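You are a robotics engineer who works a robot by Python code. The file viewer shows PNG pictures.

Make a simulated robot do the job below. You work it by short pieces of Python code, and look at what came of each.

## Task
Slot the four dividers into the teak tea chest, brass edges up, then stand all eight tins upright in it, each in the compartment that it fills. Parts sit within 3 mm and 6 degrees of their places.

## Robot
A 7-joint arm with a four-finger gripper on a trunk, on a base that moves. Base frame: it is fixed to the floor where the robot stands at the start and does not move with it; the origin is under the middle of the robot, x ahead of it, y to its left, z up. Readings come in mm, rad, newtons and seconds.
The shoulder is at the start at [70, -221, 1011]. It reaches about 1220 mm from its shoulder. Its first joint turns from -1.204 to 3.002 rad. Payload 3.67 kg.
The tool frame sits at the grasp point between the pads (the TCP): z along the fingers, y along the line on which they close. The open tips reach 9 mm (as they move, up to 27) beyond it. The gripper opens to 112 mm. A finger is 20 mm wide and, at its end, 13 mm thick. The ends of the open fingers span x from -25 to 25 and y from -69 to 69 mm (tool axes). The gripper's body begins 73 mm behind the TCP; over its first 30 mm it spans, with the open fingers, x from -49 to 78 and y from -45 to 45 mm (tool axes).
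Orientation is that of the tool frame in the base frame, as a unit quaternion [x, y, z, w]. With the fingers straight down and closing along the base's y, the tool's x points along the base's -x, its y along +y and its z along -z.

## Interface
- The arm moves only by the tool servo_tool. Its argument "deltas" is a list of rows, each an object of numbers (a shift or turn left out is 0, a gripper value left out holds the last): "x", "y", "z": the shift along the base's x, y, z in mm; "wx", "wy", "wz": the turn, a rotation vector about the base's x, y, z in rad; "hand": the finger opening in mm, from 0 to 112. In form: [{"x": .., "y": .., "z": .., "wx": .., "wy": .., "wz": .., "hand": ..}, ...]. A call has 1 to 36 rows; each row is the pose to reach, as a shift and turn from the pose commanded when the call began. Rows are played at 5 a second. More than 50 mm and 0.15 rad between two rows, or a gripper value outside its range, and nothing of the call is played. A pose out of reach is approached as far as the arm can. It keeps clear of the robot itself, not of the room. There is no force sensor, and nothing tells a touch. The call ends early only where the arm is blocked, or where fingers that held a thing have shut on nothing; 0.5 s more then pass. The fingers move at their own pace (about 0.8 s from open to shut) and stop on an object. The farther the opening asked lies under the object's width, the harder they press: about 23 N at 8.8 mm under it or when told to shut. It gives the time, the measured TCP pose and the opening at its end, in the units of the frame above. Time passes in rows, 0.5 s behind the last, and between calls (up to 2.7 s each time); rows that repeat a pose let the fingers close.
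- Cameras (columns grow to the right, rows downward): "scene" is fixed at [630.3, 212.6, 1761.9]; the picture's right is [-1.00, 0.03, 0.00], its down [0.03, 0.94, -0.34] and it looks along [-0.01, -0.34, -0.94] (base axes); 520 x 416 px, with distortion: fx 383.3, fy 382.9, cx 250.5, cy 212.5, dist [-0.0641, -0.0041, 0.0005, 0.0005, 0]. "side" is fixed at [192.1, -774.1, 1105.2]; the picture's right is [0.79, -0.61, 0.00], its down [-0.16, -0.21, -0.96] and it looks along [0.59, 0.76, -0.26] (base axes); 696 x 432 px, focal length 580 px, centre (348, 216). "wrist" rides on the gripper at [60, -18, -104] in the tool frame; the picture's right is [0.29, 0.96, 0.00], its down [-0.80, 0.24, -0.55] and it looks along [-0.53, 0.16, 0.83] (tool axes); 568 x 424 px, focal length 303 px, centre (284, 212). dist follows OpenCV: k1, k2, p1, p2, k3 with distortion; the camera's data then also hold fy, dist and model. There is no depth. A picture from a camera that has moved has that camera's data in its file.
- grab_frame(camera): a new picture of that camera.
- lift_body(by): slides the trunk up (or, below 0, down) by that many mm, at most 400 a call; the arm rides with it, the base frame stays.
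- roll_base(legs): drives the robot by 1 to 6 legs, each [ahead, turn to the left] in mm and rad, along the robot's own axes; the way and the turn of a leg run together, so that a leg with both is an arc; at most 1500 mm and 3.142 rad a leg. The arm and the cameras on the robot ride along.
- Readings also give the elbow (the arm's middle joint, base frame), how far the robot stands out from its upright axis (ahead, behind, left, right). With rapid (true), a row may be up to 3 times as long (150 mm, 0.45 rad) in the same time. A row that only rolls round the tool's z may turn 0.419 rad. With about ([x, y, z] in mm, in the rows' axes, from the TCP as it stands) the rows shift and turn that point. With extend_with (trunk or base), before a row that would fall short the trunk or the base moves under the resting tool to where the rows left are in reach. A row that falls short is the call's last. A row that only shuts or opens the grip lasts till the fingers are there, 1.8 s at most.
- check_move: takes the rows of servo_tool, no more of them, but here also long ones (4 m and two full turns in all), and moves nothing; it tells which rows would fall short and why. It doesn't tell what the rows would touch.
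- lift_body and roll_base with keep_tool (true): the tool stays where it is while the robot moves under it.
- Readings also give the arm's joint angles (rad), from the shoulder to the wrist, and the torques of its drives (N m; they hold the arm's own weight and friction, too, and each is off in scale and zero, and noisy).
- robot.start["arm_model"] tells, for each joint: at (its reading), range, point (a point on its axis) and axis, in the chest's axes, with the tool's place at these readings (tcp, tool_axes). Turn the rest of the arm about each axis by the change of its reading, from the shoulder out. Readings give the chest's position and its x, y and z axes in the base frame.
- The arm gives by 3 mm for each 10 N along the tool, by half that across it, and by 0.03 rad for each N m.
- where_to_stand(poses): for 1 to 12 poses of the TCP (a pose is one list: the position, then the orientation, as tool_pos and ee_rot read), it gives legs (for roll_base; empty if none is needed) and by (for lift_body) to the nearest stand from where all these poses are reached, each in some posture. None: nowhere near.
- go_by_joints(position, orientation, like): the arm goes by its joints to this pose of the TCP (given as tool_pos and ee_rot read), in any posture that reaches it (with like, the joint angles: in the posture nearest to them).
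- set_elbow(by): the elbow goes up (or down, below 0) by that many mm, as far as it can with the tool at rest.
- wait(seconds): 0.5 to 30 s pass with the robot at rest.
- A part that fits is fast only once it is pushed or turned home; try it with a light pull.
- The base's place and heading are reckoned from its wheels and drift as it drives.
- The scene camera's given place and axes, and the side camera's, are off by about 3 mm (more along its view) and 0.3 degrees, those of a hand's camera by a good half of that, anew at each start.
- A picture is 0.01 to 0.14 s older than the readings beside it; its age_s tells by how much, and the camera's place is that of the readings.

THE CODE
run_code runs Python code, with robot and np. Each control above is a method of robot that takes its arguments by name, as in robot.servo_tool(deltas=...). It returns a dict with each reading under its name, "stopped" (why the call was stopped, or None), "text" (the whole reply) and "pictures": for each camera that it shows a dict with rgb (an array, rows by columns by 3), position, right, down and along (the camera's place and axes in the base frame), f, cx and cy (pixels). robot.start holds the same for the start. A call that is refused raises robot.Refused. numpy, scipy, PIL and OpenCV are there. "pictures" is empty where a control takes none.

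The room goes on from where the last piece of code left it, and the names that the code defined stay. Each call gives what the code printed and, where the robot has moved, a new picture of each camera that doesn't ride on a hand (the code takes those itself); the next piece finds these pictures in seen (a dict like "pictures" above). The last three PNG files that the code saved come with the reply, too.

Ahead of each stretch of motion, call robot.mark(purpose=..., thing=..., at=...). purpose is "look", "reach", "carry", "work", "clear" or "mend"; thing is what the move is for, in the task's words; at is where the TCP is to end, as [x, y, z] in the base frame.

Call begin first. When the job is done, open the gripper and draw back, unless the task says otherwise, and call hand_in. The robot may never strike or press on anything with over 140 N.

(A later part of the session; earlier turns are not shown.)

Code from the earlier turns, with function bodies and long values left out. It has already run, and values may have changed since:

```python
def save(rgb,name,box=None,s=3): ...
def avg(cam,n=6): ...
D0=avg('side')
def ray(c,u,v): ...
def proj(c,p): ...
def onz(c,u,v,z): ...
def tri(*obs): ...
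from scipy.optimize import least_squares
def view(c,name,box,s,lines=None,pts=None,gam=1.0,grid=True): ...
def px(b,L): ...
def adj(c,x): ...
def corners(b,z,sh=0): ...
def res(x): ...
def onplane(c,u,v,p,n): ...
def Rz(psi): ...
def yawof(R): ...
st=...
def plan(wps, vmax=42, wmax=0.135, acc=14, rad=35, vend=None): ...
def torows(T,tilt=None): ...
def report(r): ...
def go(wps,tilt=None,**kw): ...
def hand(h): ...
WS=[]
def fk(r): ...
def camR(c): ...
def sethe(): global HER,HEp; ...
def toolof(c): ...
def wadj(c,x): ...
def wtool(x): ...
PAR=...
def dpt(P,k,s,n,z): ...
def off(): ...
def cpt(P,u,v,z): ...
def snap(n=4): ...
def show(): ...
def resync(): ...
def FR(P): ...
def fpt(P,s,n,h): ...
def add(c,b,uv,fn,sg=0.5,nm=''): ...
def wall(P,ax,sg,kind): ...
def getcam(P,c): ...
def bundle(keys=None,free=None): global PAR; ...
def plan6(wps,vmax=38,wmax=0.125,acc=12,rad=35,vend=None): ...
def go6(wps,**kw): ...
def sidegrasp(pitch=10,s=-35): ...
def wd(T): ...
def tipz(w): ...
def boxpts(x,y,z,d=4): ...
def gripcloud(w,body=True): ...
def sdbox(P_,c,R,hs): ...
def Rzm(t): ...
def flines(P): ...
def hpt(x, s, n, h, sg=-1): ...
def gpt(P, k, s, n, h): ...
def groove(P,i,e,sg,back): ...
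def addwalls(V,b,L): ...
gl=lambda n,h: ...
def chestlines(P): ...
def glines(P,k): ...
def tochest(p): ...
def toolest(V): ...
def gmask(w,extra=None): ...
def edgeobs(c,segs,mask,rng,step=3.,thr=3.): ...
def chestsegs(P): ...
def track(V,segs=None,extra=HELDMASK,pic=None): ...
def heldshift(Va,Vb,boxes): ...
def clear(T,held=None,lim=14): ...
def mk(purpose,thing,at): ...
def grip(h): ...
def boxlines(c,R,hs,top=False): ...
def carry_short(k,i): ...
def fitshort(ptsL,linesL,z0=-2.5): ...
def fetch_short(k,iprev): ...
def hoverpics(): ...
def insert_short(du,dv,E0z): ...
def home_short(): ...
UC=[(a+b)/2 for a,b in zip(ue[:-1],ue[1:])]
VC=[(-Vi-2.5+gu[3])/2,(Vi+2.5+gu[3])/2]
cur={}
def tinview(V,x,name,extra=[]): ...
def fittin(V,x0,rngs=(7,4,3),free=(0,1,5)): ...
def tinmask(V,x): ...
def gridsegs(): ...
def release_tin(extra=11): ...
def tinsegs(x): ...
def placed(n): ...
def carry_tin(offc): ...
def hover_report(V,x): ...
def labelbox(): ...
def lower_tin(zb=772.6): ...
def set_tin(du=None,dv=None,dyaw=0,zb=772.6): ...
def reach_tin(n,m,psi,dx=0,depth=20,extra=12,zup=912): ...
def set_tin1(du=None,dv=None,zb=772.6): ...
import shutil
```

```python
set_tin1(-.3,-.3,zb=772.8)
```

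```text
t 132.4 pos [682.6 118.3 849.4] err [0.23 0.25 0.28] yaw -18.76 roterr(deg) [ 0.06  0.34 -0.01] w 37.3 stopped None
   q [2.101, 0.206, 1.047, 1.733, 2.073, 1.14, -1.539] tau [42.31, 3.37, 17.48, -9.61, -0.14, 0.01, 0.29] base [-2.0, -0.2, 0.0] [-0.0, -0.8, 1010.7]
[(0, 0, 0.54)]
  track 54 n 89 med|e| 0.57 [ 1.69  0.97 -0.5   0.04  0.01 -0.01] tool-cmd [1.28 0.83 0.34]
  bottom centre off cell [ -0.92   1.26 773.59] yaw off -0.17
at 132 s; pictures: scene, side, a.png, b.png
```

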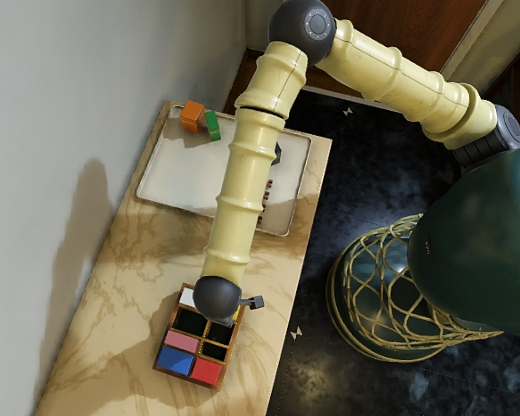

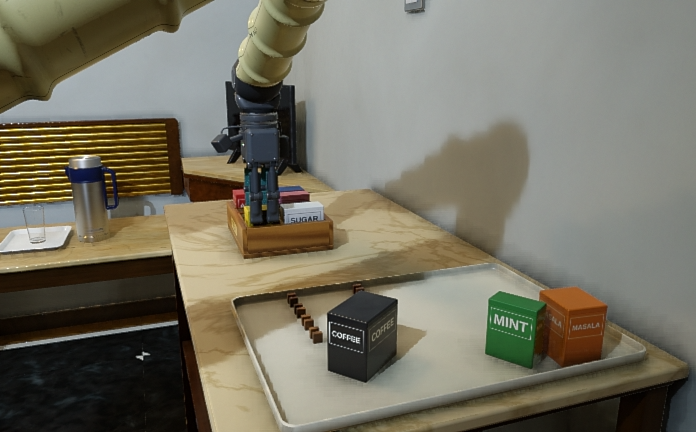

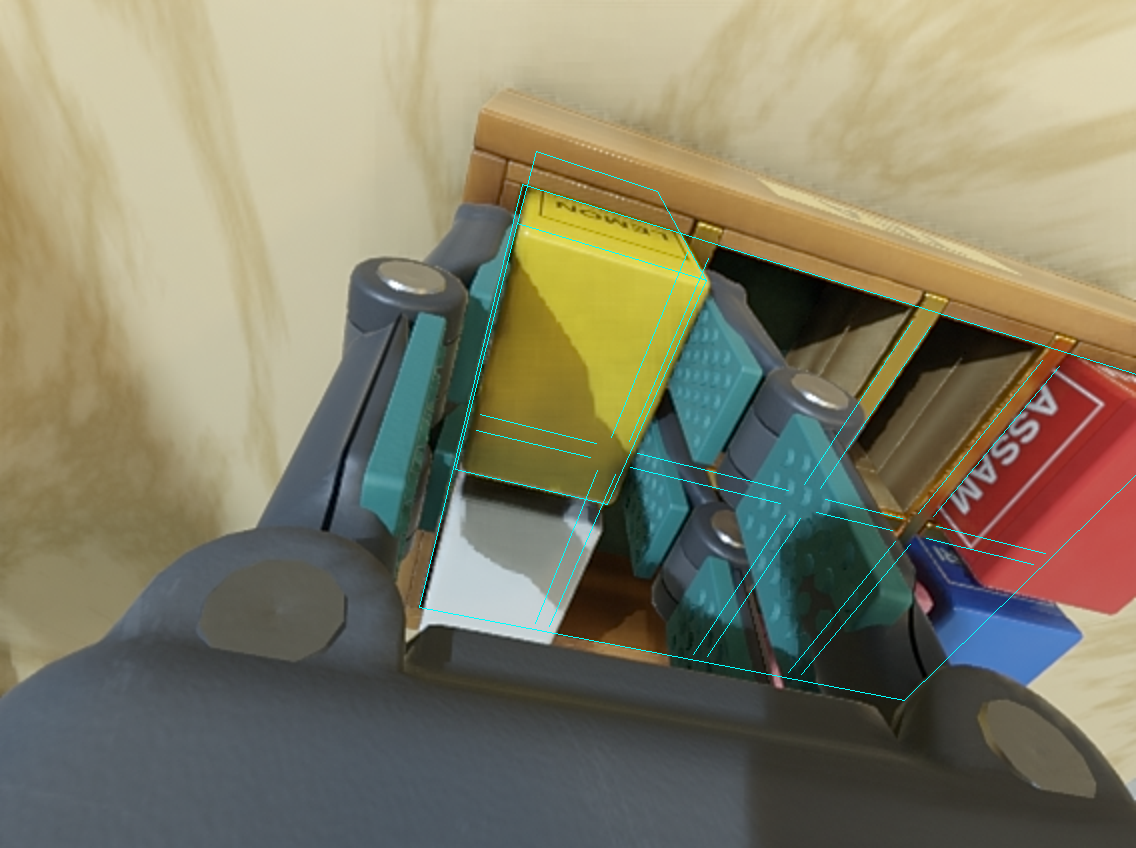

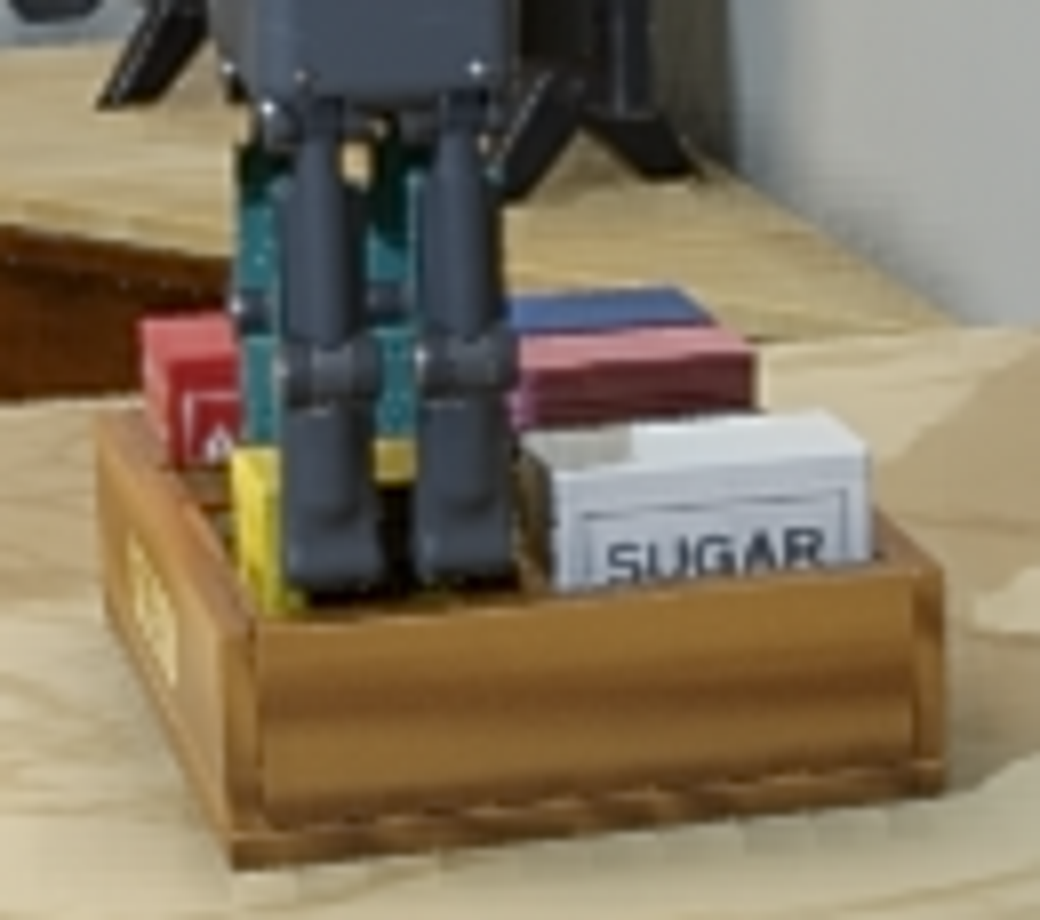

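```python
release_tin()
reach_tin('black','l',np.degrees(PAR['black'][2])-90)
assert np.abs(cur['x'][:2]).max()<3
shutil.copy('a.png','c.png')
carry_tin(np.array([1.5,0.9,0.3]))
```

```text
t 133.0 width 47.6 err [0.53 0.25 0.68] None
  tin in tool [ 0.75 -1.22  5.61  0.    0.   -0.  ] n [17 12 15  6 12 28 24] e [-2.08  0.29 -0.52  0.59 -2.33  0.67  1.32]
{'g:wu-1': 6.9, 'g:wv1': 8.0, 'g:L': 8.6, 'g:c0': 6.7, 'g:yellow': 4.3, 'g:black': 6.0}
t 137.1 pos [ 570.8 -310.4  839.9] err [ 0.3  -0.39  1.83] yaw -68.72 roterr(deg) [0.13 0.19 0.07] w 84.9 stopped None
   q [2.492, 1.004, 0.581, 2.218, 1.857, 1.194, -1.019] tau [25.39, -21.44, 15.8, -6.47, -0.12, -0.11, 0.16] base [-2.0, -0.2, 0.0] [-0.1, -1.2, 1010.3]
   rows 18 rot err [0.13 0.19 0.07]
  view 56 cmd [ 570.5  -310.01  838.07] -68.79 cam-cmd [1.19 0.7  0.91] yaw -68.60 tilt [-0.17  0.11] | fk-cmd [ 0.63 -0.56  1.41] yaw -68.63
  tin in tool [ 1.06 -1.04  0.77  0.    0.    0.66] n [32 27 11  3 32 35 30] e [ 2.22  0.82 -0.97 -1.33 -0.56 -1.59  0.96]
t 138.1 width 73.8 err [ 0.2  -0.69  1.43] None
  tin in tool [1.06 0.28 1.71 0.   0.   0.  ] n [27 24  0  0 32 24 24] e [ 2.73 -0.02  0.    0.   -0.14 -0.77  0.15]
{'held:white': 6.9, 'held:wv-1': 6.4, 'held:L': 5.6, 'held:c1': 6.5, 'held:c0': 5.6}
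t 143.0 pos [768.6 143.  897. ] err [1.36 0.9  1.09] yaw -108.64 roterr(deg) [-0.13  0.19  0.1 ] w 73.8 stopped None
   q [2.204, 0.04, 0.874, 1.456, 2.363, 1.133, -0.253] tau [44.85, 7.49, 14.36, -13.06, -0.09, -0.05, 0.31] base [-2.0, -0.2, 0.0] [-0.0, -0.8, 1010.4]
   rows 22 rot err [-0.13  0.19  0.1 ]
  view 58 cmd [767.24 142.1  895.91] -108.75 cam-cmd [1.23 0.56 0.53] yaw -108.59 tilt [-0.09 -0.22] | fk-cmd [0.72 0.74 0.23] yaw -108.59
  tin in tool [ 1.08 -0.54  1.67  0.    0.    0.  ] n [29 24  0  0 36 22 25] e [ 2.67 -0.06  0.    0.   -0.02 -0.52  0.36]
  track 58 n 77 med|e| 0.61 [ 1.02  0.79 -0.49  0.02  0.01 -0.01] tool-cmd [2.21 1.39 0.02]
  bottom centre off cell [  0.42   0.29 822.75] yaw off 0.15
at 143 s; pictures: scene, side, c.png, a.png, b.png
```

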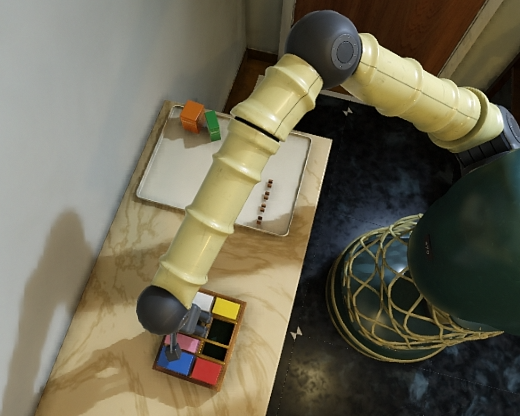

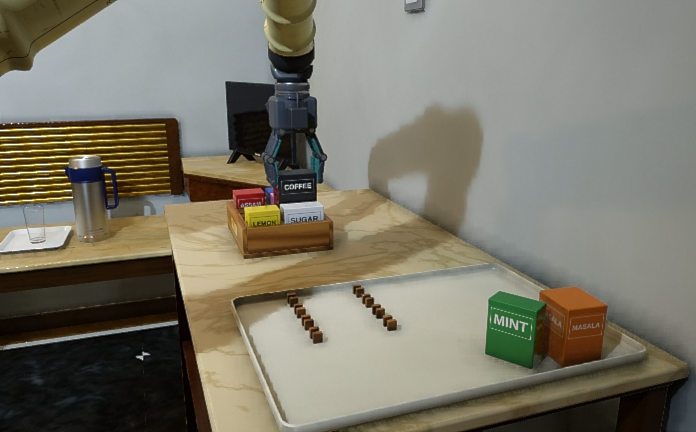

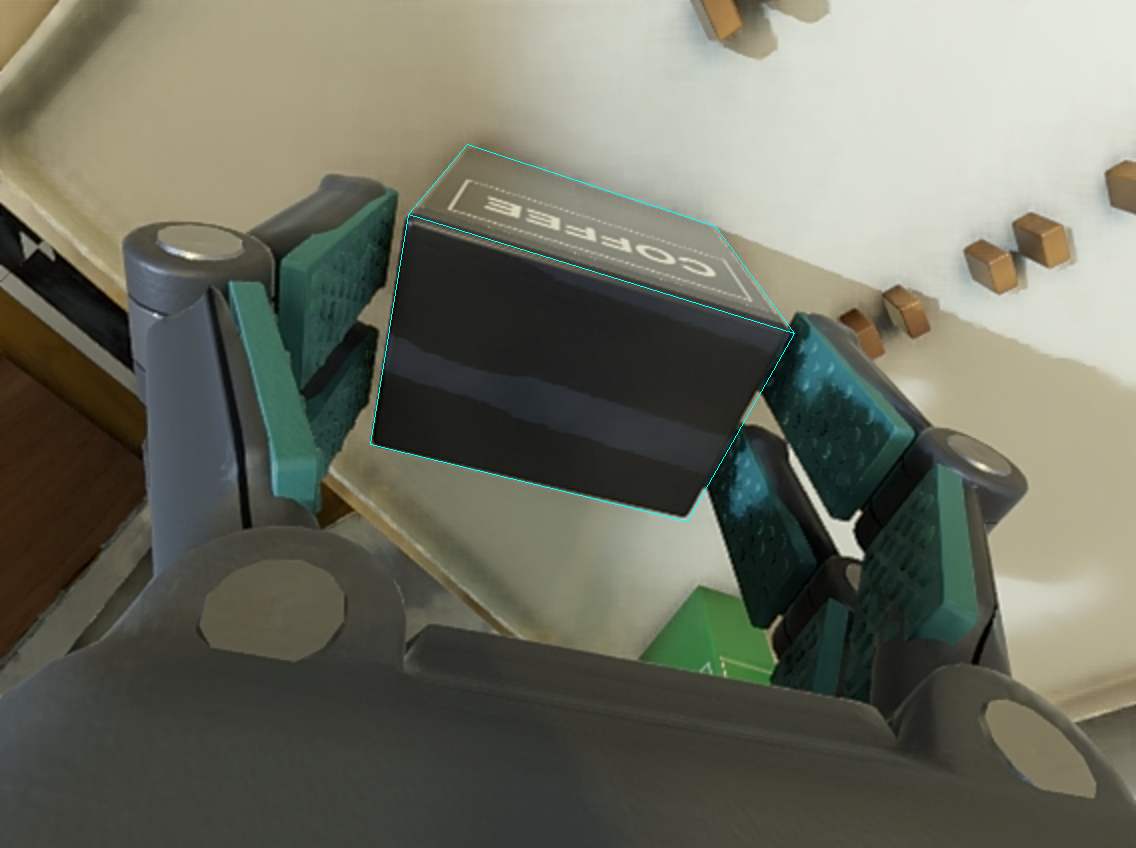

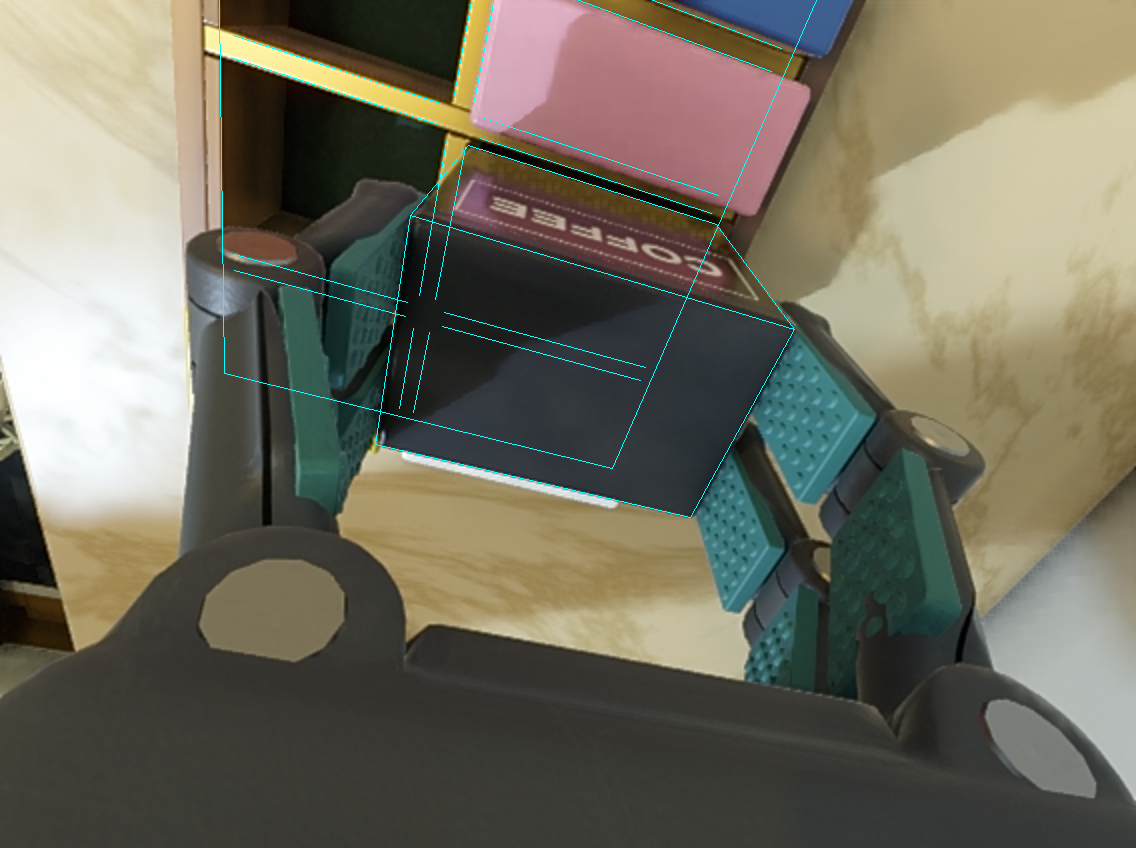

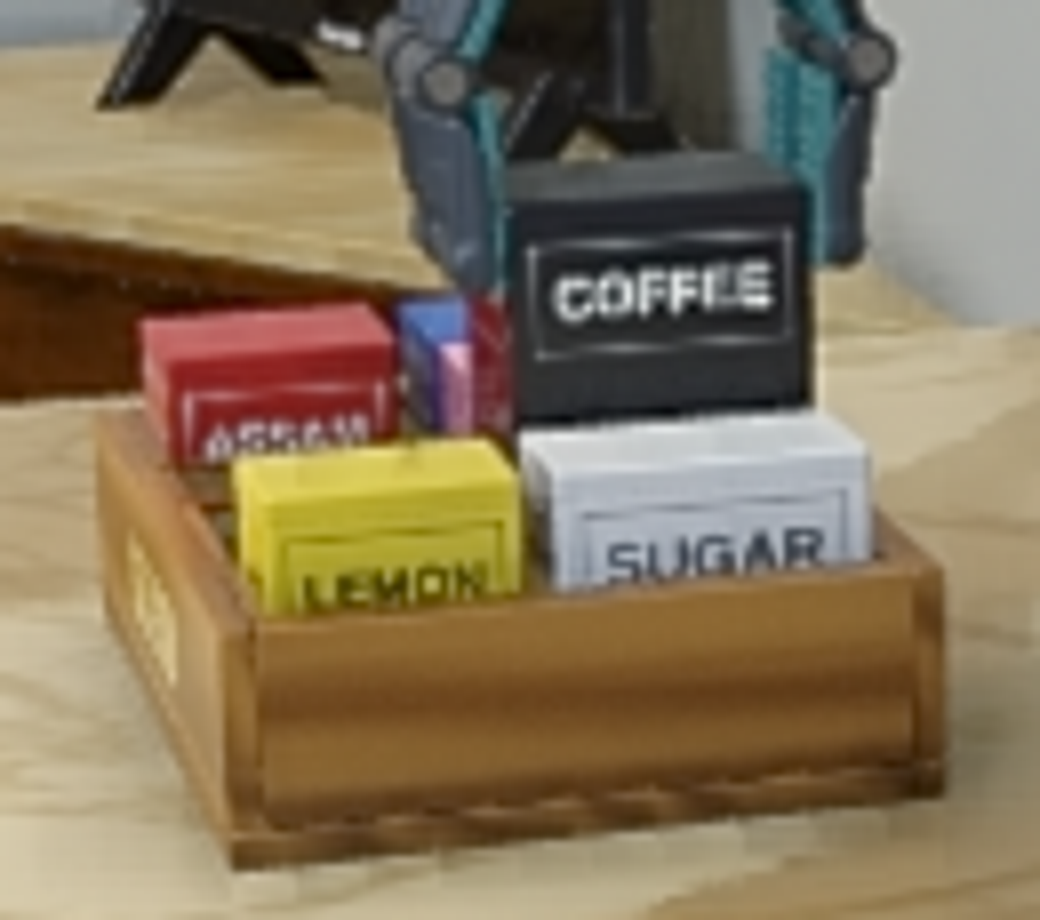

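```python
set_tin1(-.3,-.2,zb=772.6)
```

```text
t 145.0 pos [768.8 142.  846.7] err [1.46 0.25 0.94] yaw -108.64 roterr(deg) [-0.13  0.19  0.1 ] w 73.8 stopped None
   q [2.161, 0.026, 0.841, 1.475, 2.337, 1.065, -0.236] tau [44.44, 6.88, 14.02, -11.61, -0.12, -0.01, 0.28] base [-2.0, -0.2, 0.0] [0.1, -0.7, 1011.1]
[(0, 0, 0.42)]
  track 59 n 82 med|e| 0.49 [ 0.9  -0.19  0.92  0.03  0.06  0.02] tool-cmd [1.33 1.32 0.39]
  bottom centre off cell [ -0.15   1.02 772.97] yaw off 0.18
at 145 s; pictures: scene, side, a.png, b.png
```

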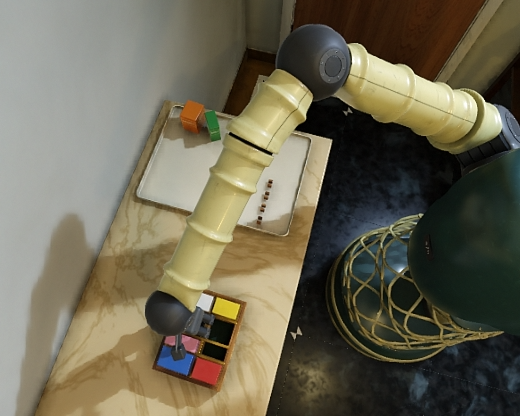

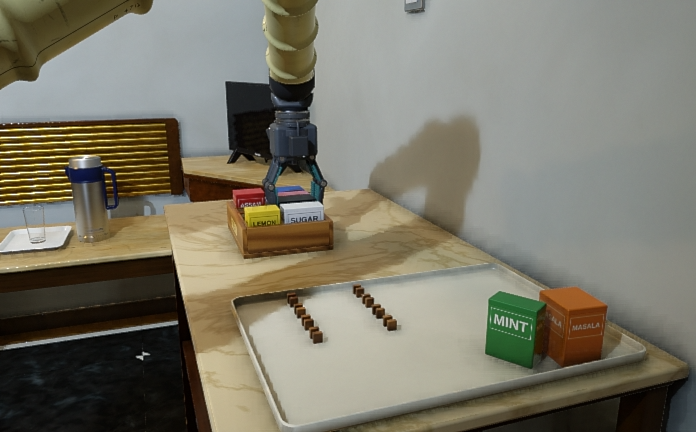

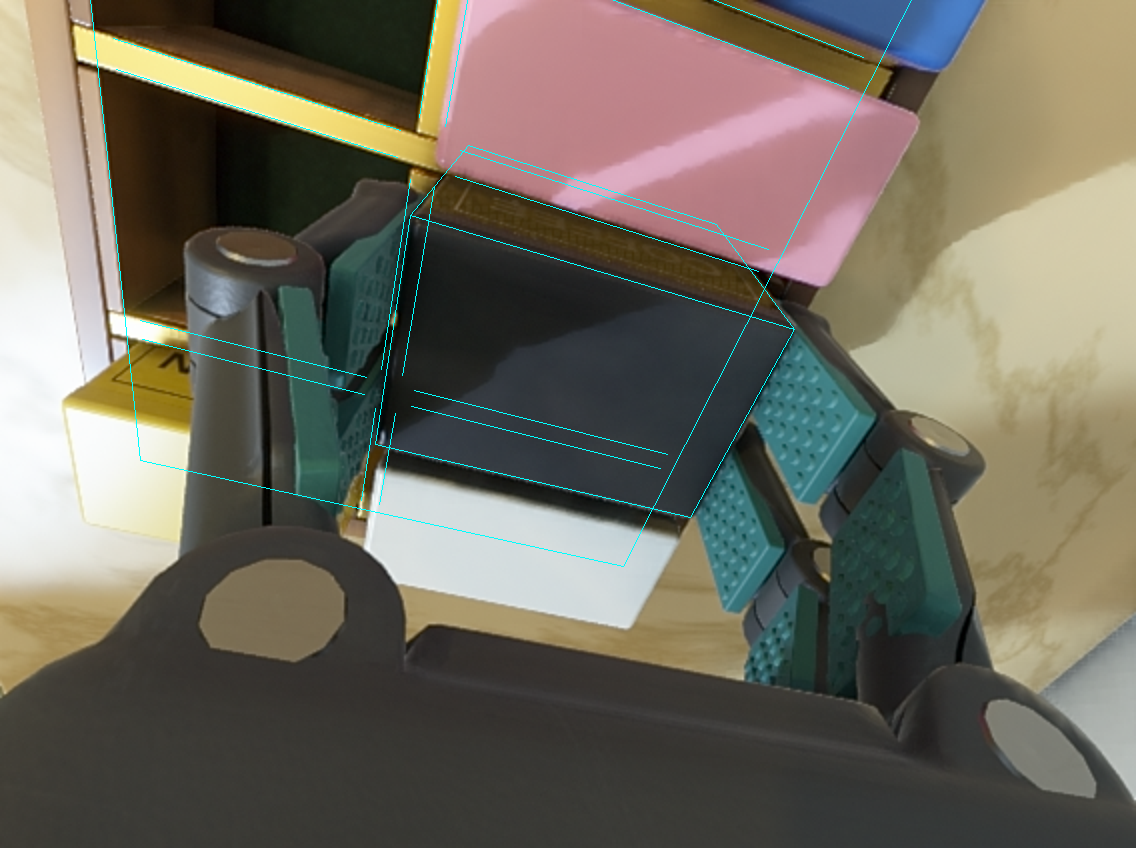

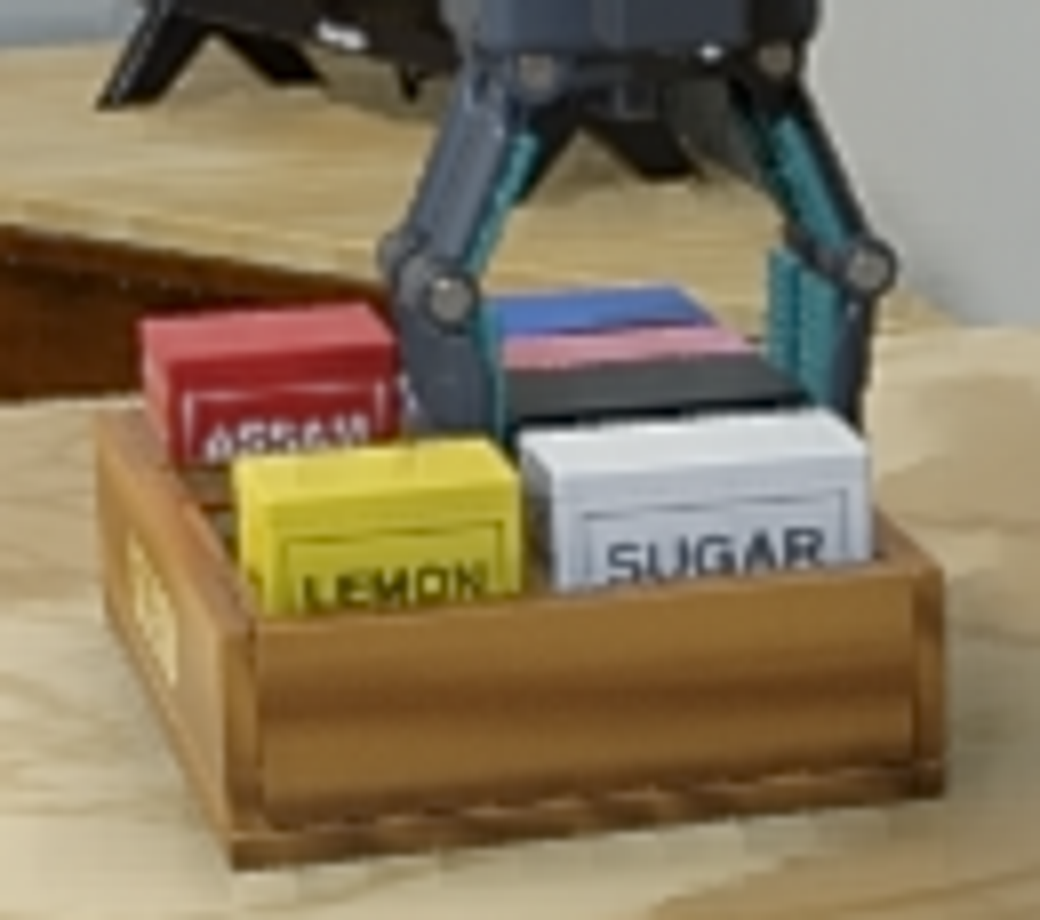

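```python
release_tin(); OFF=np.array([0.6,-0.3,0.4])
reach_tin('orange','l',np.degrees(PAR['orange'][2])-90,depth=9.5)
print(fittin(len(WS)-1,cur['x'],(4,3),(0,1,2,5)),tipz(57.1))
d=adj(avg('side'),PAR['D']); view(d,'b.png',(470,220,650,380),6,gam=.8)
```

```text
t 145.6 width 83.6 err [1.46 1.05 1.44] None
  tin in tool [ 1.08 -0.54  3.22  0.    0.    0.  ] n [33 28  9  2  5 24 17] e [ 2.41 -0.05  1.2  -0.14  0.52 -1.5   0.1 ]
{'g:white': 7.6, 'g:yellow': 5.8, 'g:black': 5.0, 'g:orange': 6.0}
t 150.7 pos [ 777.9 -438.1  851.2] err [1.82 1.6  0.03] yaw -23.32 roterr(deg) [ 0.14  0.09 -0.27] w 68.9 stopped None
   q [2.19, 0.949, 0.799, 1.62, 1.916, 1.323, -2.246] tau [34.93, -18.29, 19.57, -7.02, -0.08, -0.11, 0.26] base [-2.0, -0.2, 0.0] [-0.0, -0.8, 1011.1]
   rows 20 rot err [ 0.14  0.09 -0.27]
  view 61 cmd [ 776.08 -439.7   851.17] -23.05 cam-cmd [2.9  1.01 0.05] yaw -23.18 tilt [-0.04  0.23] | fk-cmd [ 1.52  1.11 -0.59] yaw -23.21
  tin in tool [ 1.03 -1.89 13.87  0.    0.    0.16] n [25 23 16 24 28 35 35] e [-2.77  0.38  1.8   0.08  0.03  0.08  1.32]
  tin in tool [ 0.83 -1.81 14.42  0.    0.    0.12] n [28 23 17 24 28 35 35] e [-2.69  0.06  1.49  0.37  0.19  0.37  1.11]
[ 0.83 -1.81 14.42  0.    0.    0.  ] 23.370469647108145
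at 151 s; pictures: scene, side, a.png, b.png
```

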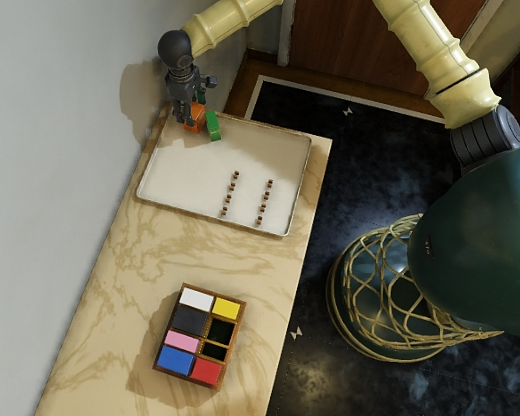

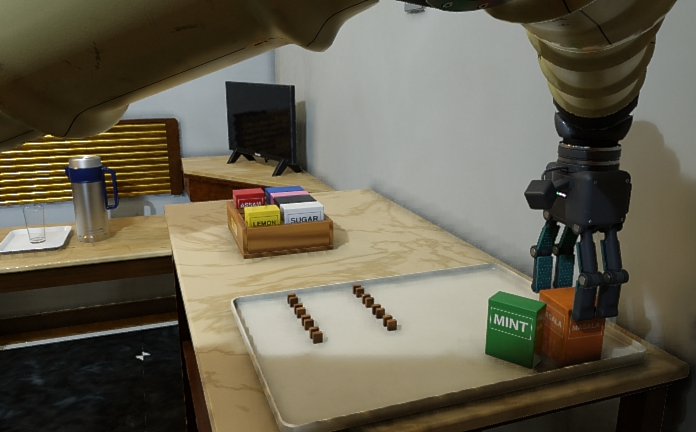

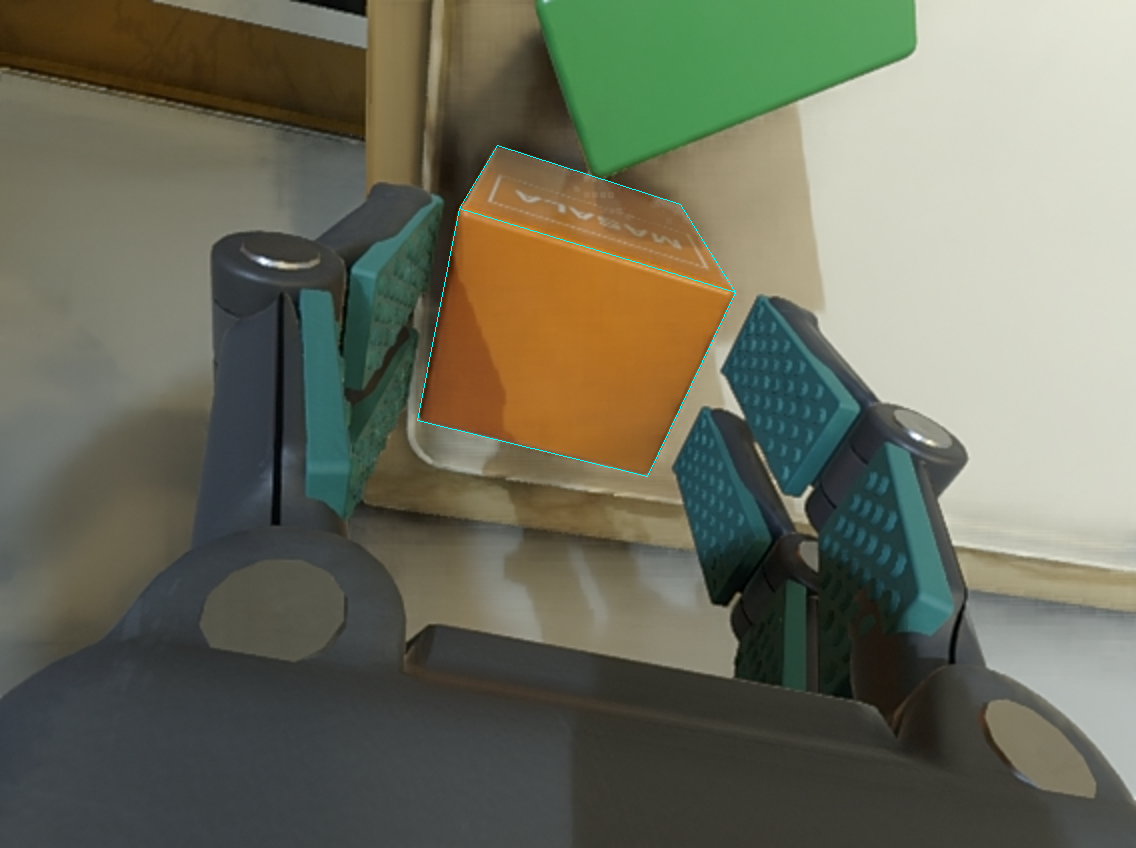

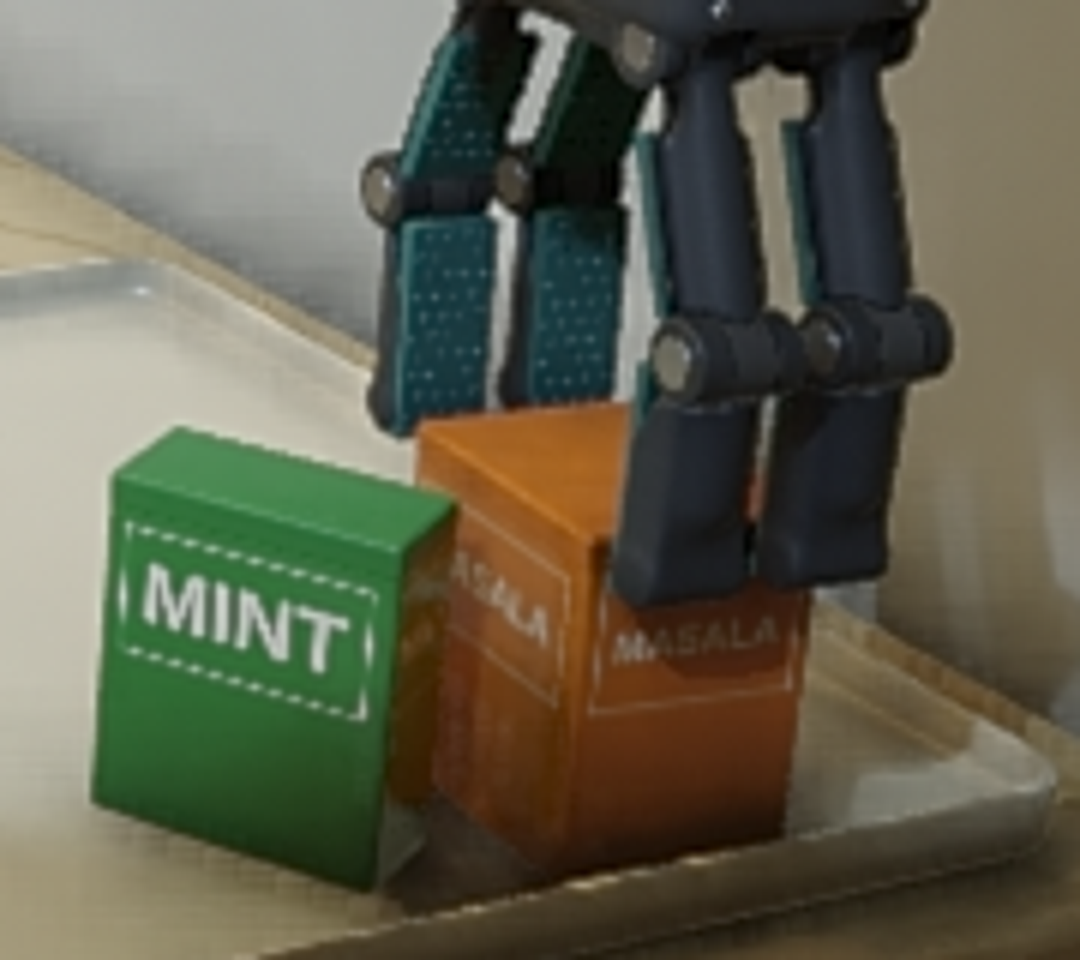

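```python
cur['x'][2]=14.3
carry_tin(np.array([2.0,1.1,0.3]))
print(heldshift(cur['VG'],len(WS)-1,labelbox()))
```

```text
t 151.8 width 58.0 err [1.52 1.6  0.53] None
  tin in tool [ 1.18 -0.62 15.13  0.    0.    0.  ] n [25 20  0  0 28 29 25] e [-2.49  0.02  0.    0.    0.25 -0.33  0.58]
{'held:yellow': 6.8, 'held:black': 8.4, 'held:wv1': 5.9, 'held:L': 5.8, 'held:c1': 6.6, 'held:c0': 5.6}
t 157.9 pos [699.2 165.8 911.9] err [0.91 0.8  2.57] yaw -108.81 roterr(deg) [ 0.28  0.2  -0.06] w 58.0 stopped None
   q [2.309, 0.019, 0.871, 1.604, 2.428, 1.058, -0.175] tau [40.52, 10.89, 12.69, -12.26, -0.02, -0.12, 0.25] base [-2.0, -0.2, 0.0] [0.6, -0.6, 1010.5]
   rows 25 rot err [ 0.28  0.2  -0.06]
  view 63 cmd [698.29 165.   909.33] -108.75 cam-cmd [1.25 1.17 0.78] yaw -108.82 tilt [-0.2   0.28] | fk-cmd [ 1.3  -0.32  1.94] yaw -108.83
  tin in tool [ 1.63 -1.12 14.42  0.    0.    0.  ] n [21 20  0  0 28 24 31] e [-1.53 -0.04  0.    0.    0.    0.33 -0.3 ]
  track 63 n 57 med|e| 0.29 [ 1.74 -0.91  5.41 -0.01 -0.02 -0.  ] tool-cmd [3.03 0.24 6.21]
  bottom centre off cell [  0.25  -0.26 829.62] yaw off -0.07
[(0, 0, 0.67)]
at 158 s; pictures: scene, side, a.png, b.png
```

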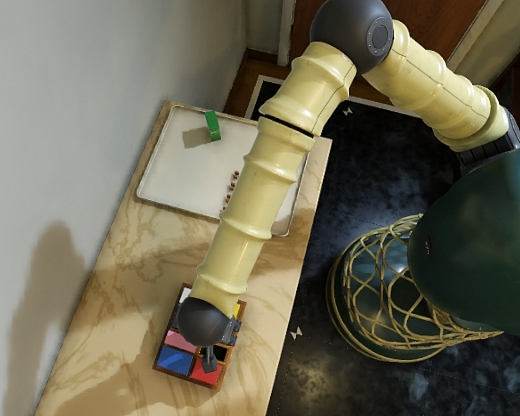

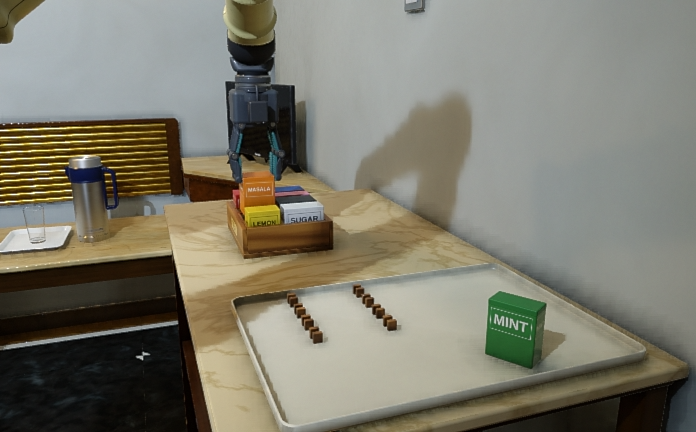

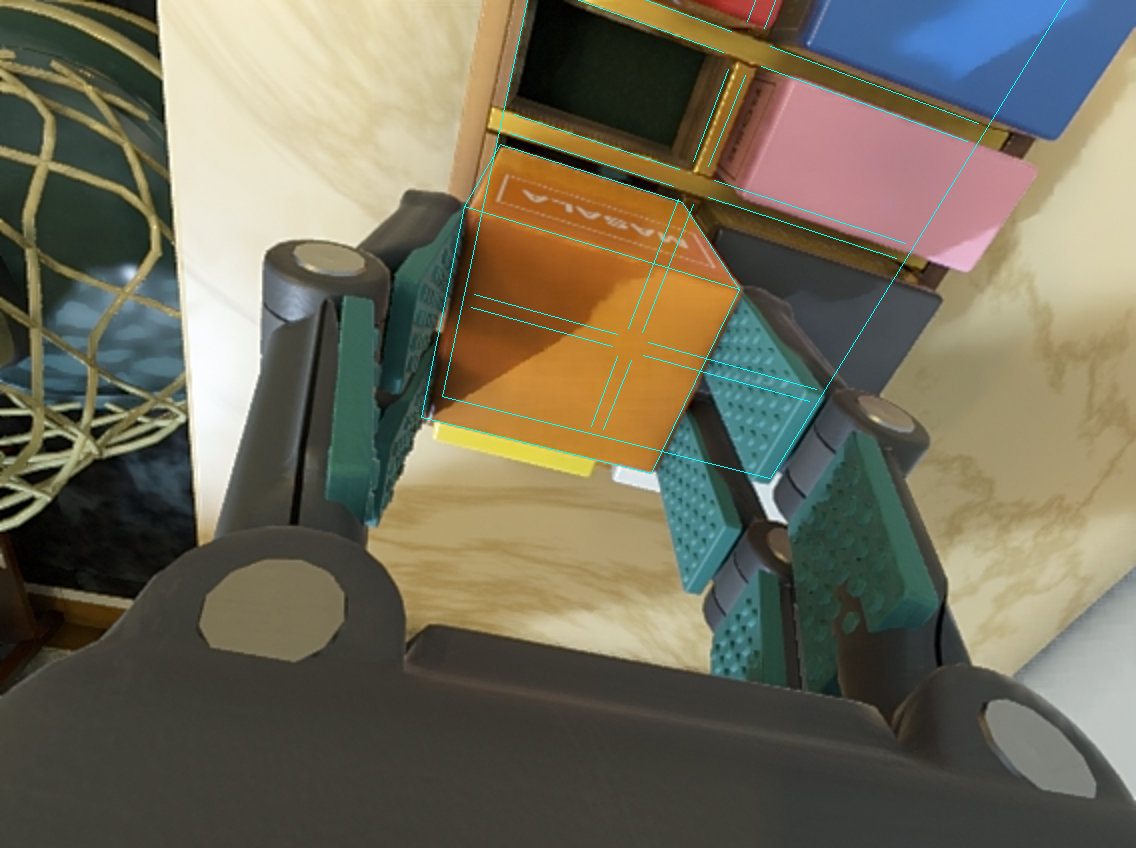

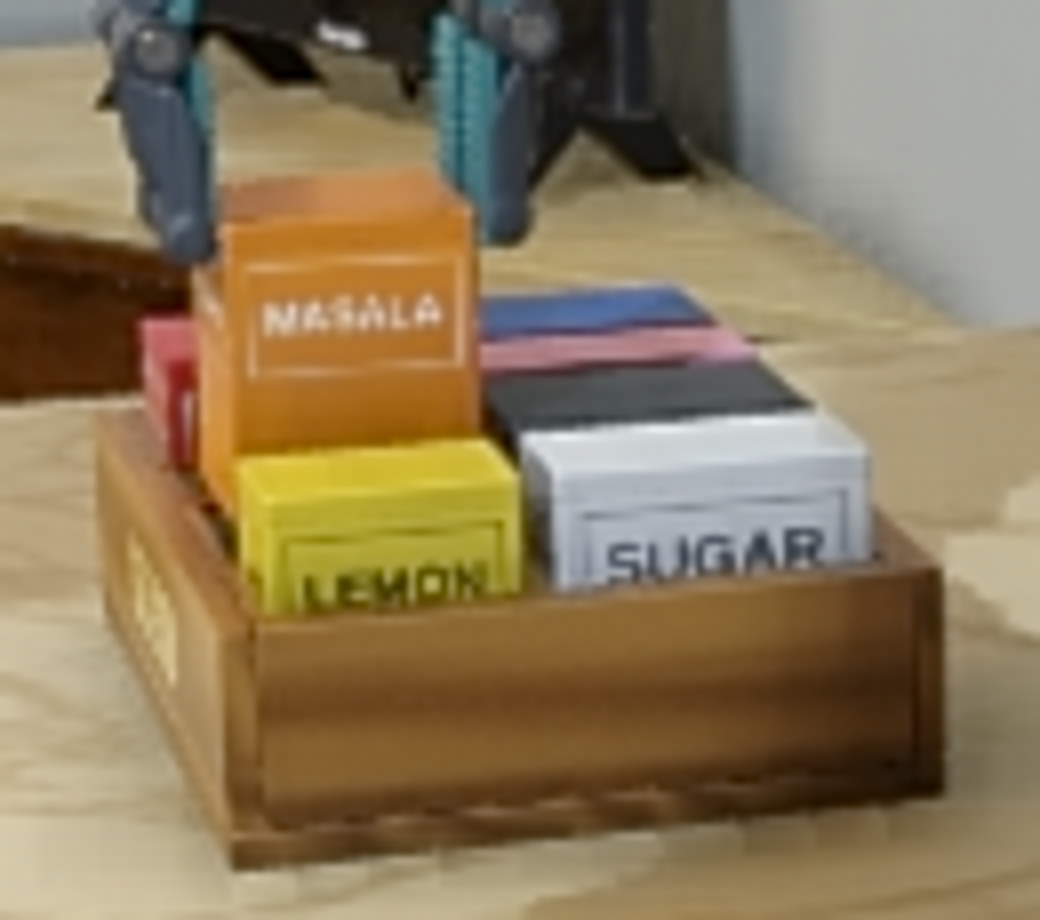

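```python
def track(V,segs=None,extra=None,pic=None):
    c=WS[V]; PAR['v%d'%V]=np.zeros(6); c0=getcam(PAR,V); m=gmask(c['r']['width'],extra)
    p,_=toolof(c); x0=np.r_[(c['tp']+c['fk'][0]+c['cmd'][0]-3*p)/4+[1.2,.5,0],0,0,0]; x=x0.copy()
    full=lambda y:np.r_[y[:2],x0[2],0,0,y[2]]
    y=np.r_[x[:2],0]
    for rng in(4,3,2):
        Pn,Q,N,K=edgeobs(adj(c0,full(y)),segs,m,rng)
        f=lambda y:np.r_[((proj(adj(c0,full(y)),Pn)-Q)*N).sum(1)/0.6,(y-x0[:3])[:2]/0.6,np.full(4,y[2]/0.001)]
        y=least_squares(f,y,loss='soft_l1',x_scale=[1,1,.002]).x
    PAR['v%d'%V]=x=full(y); e=f(y)[:-6]*.6
    print('  track',V,'n',len(e),'med|e| %.2f'%np.median(np.abs(e)),x*[1,1,1,57.3,57.3,57.3],'tool-cmd',toolest(V)[0]-c['cmd'][0])
    return toolest(V)
V=len(WS)-1; cur['x']=np.array([1.45,-.9,14.8,0,0,0]); hover_report(V,cur['x']); zb=cur['b'][2]
view(getcam(PAR,V),'b.png',(230,45,370,135),8,gam=.8,lines=[(cpt(PAR,UC[1]+24.7,VC[1]-28.3,zb),cpt(PAR,UC[1]+24.7,VC[1]+28.3,zb))])
```

```text
track 63 n 56 med|e| 0.67 [ 1.25 -1.11  0.54  0.    0.    0.  ] tool-cmd [2.5  0.06 1.33]
  bottom centre off cell [ -0.26   0.01 824.36] yaw off -0.06
at 158 s; pictures: a.png, b.png
```

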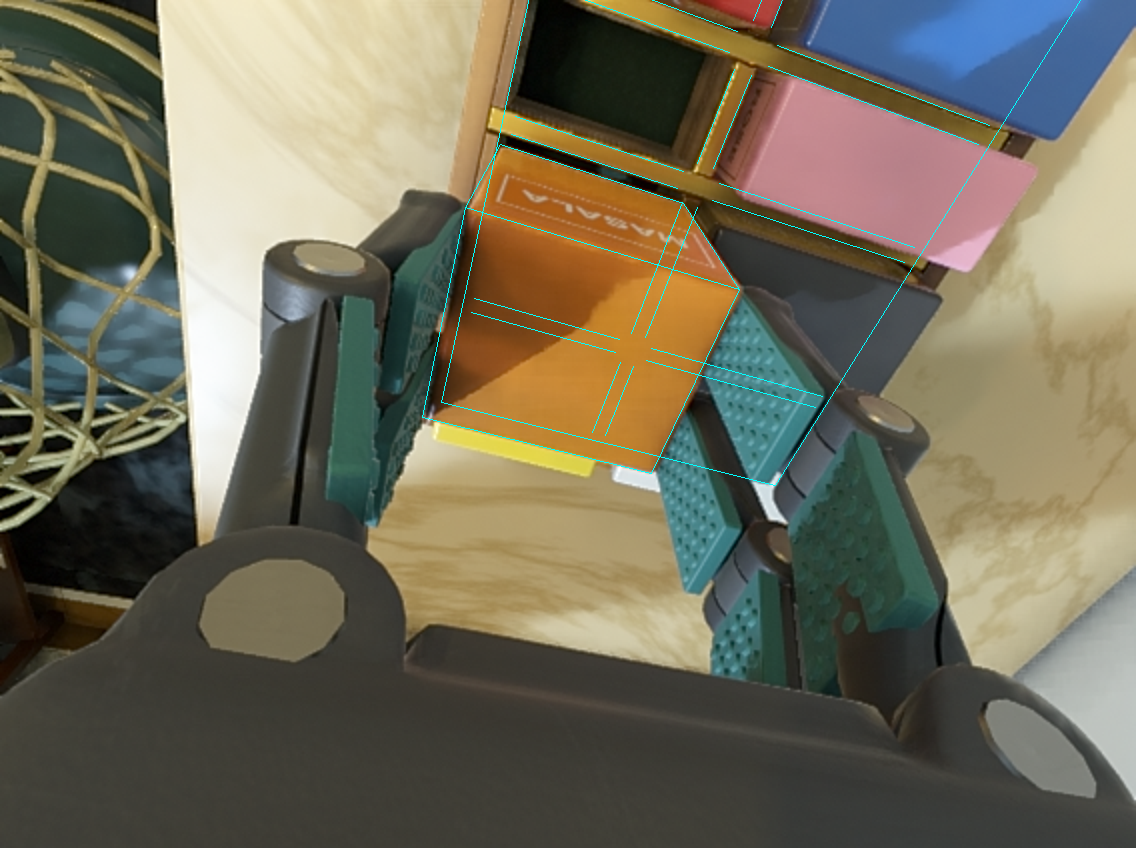

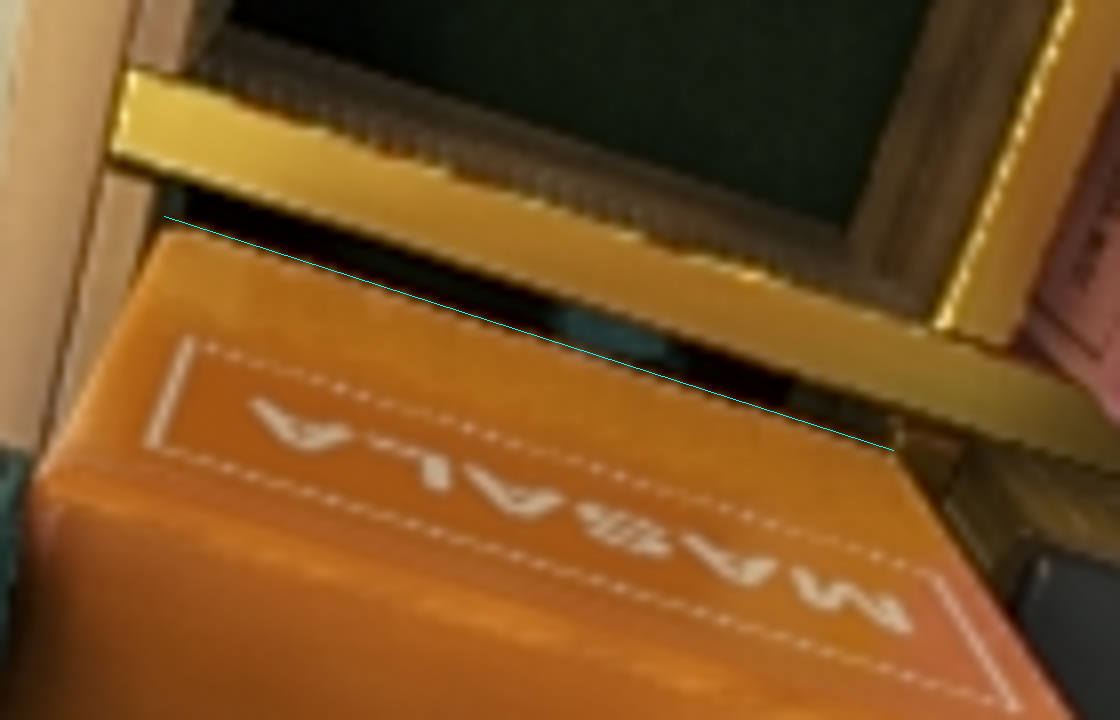

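```python
set_tin1(.3,0,zb=782.0)
```

```text
t 159.9 pos [700.7 165.1 867.9] err [ 2.32 -0.19  0.94] yaw -108.81 roterr(deg) [ 0.37  0.27 -0.06] w 58.0 stopped None
   q [2.264, 0.005, 0.85, 1.62, 2.391, 1.002, -0.152] tau [41.31, 8.93, 11.87, -11.92, -0.31, -0.11, 0.07] base [-2.0, -0.2, 0.0] [0.7, -0.4, 1010.5]
[(0, 0, 0.57)]
  track 64 n 32 med|e| 0.19 [ 1.54  0.82 -0.53  0.    0.    0.  ] tool-cmd [3.04 0.99 0.78]
  bottom centre off cell [  1.    -0.2  781.45] yaw off -0.07
at 160 s; pictures: scene, side, a.png, b.png
```

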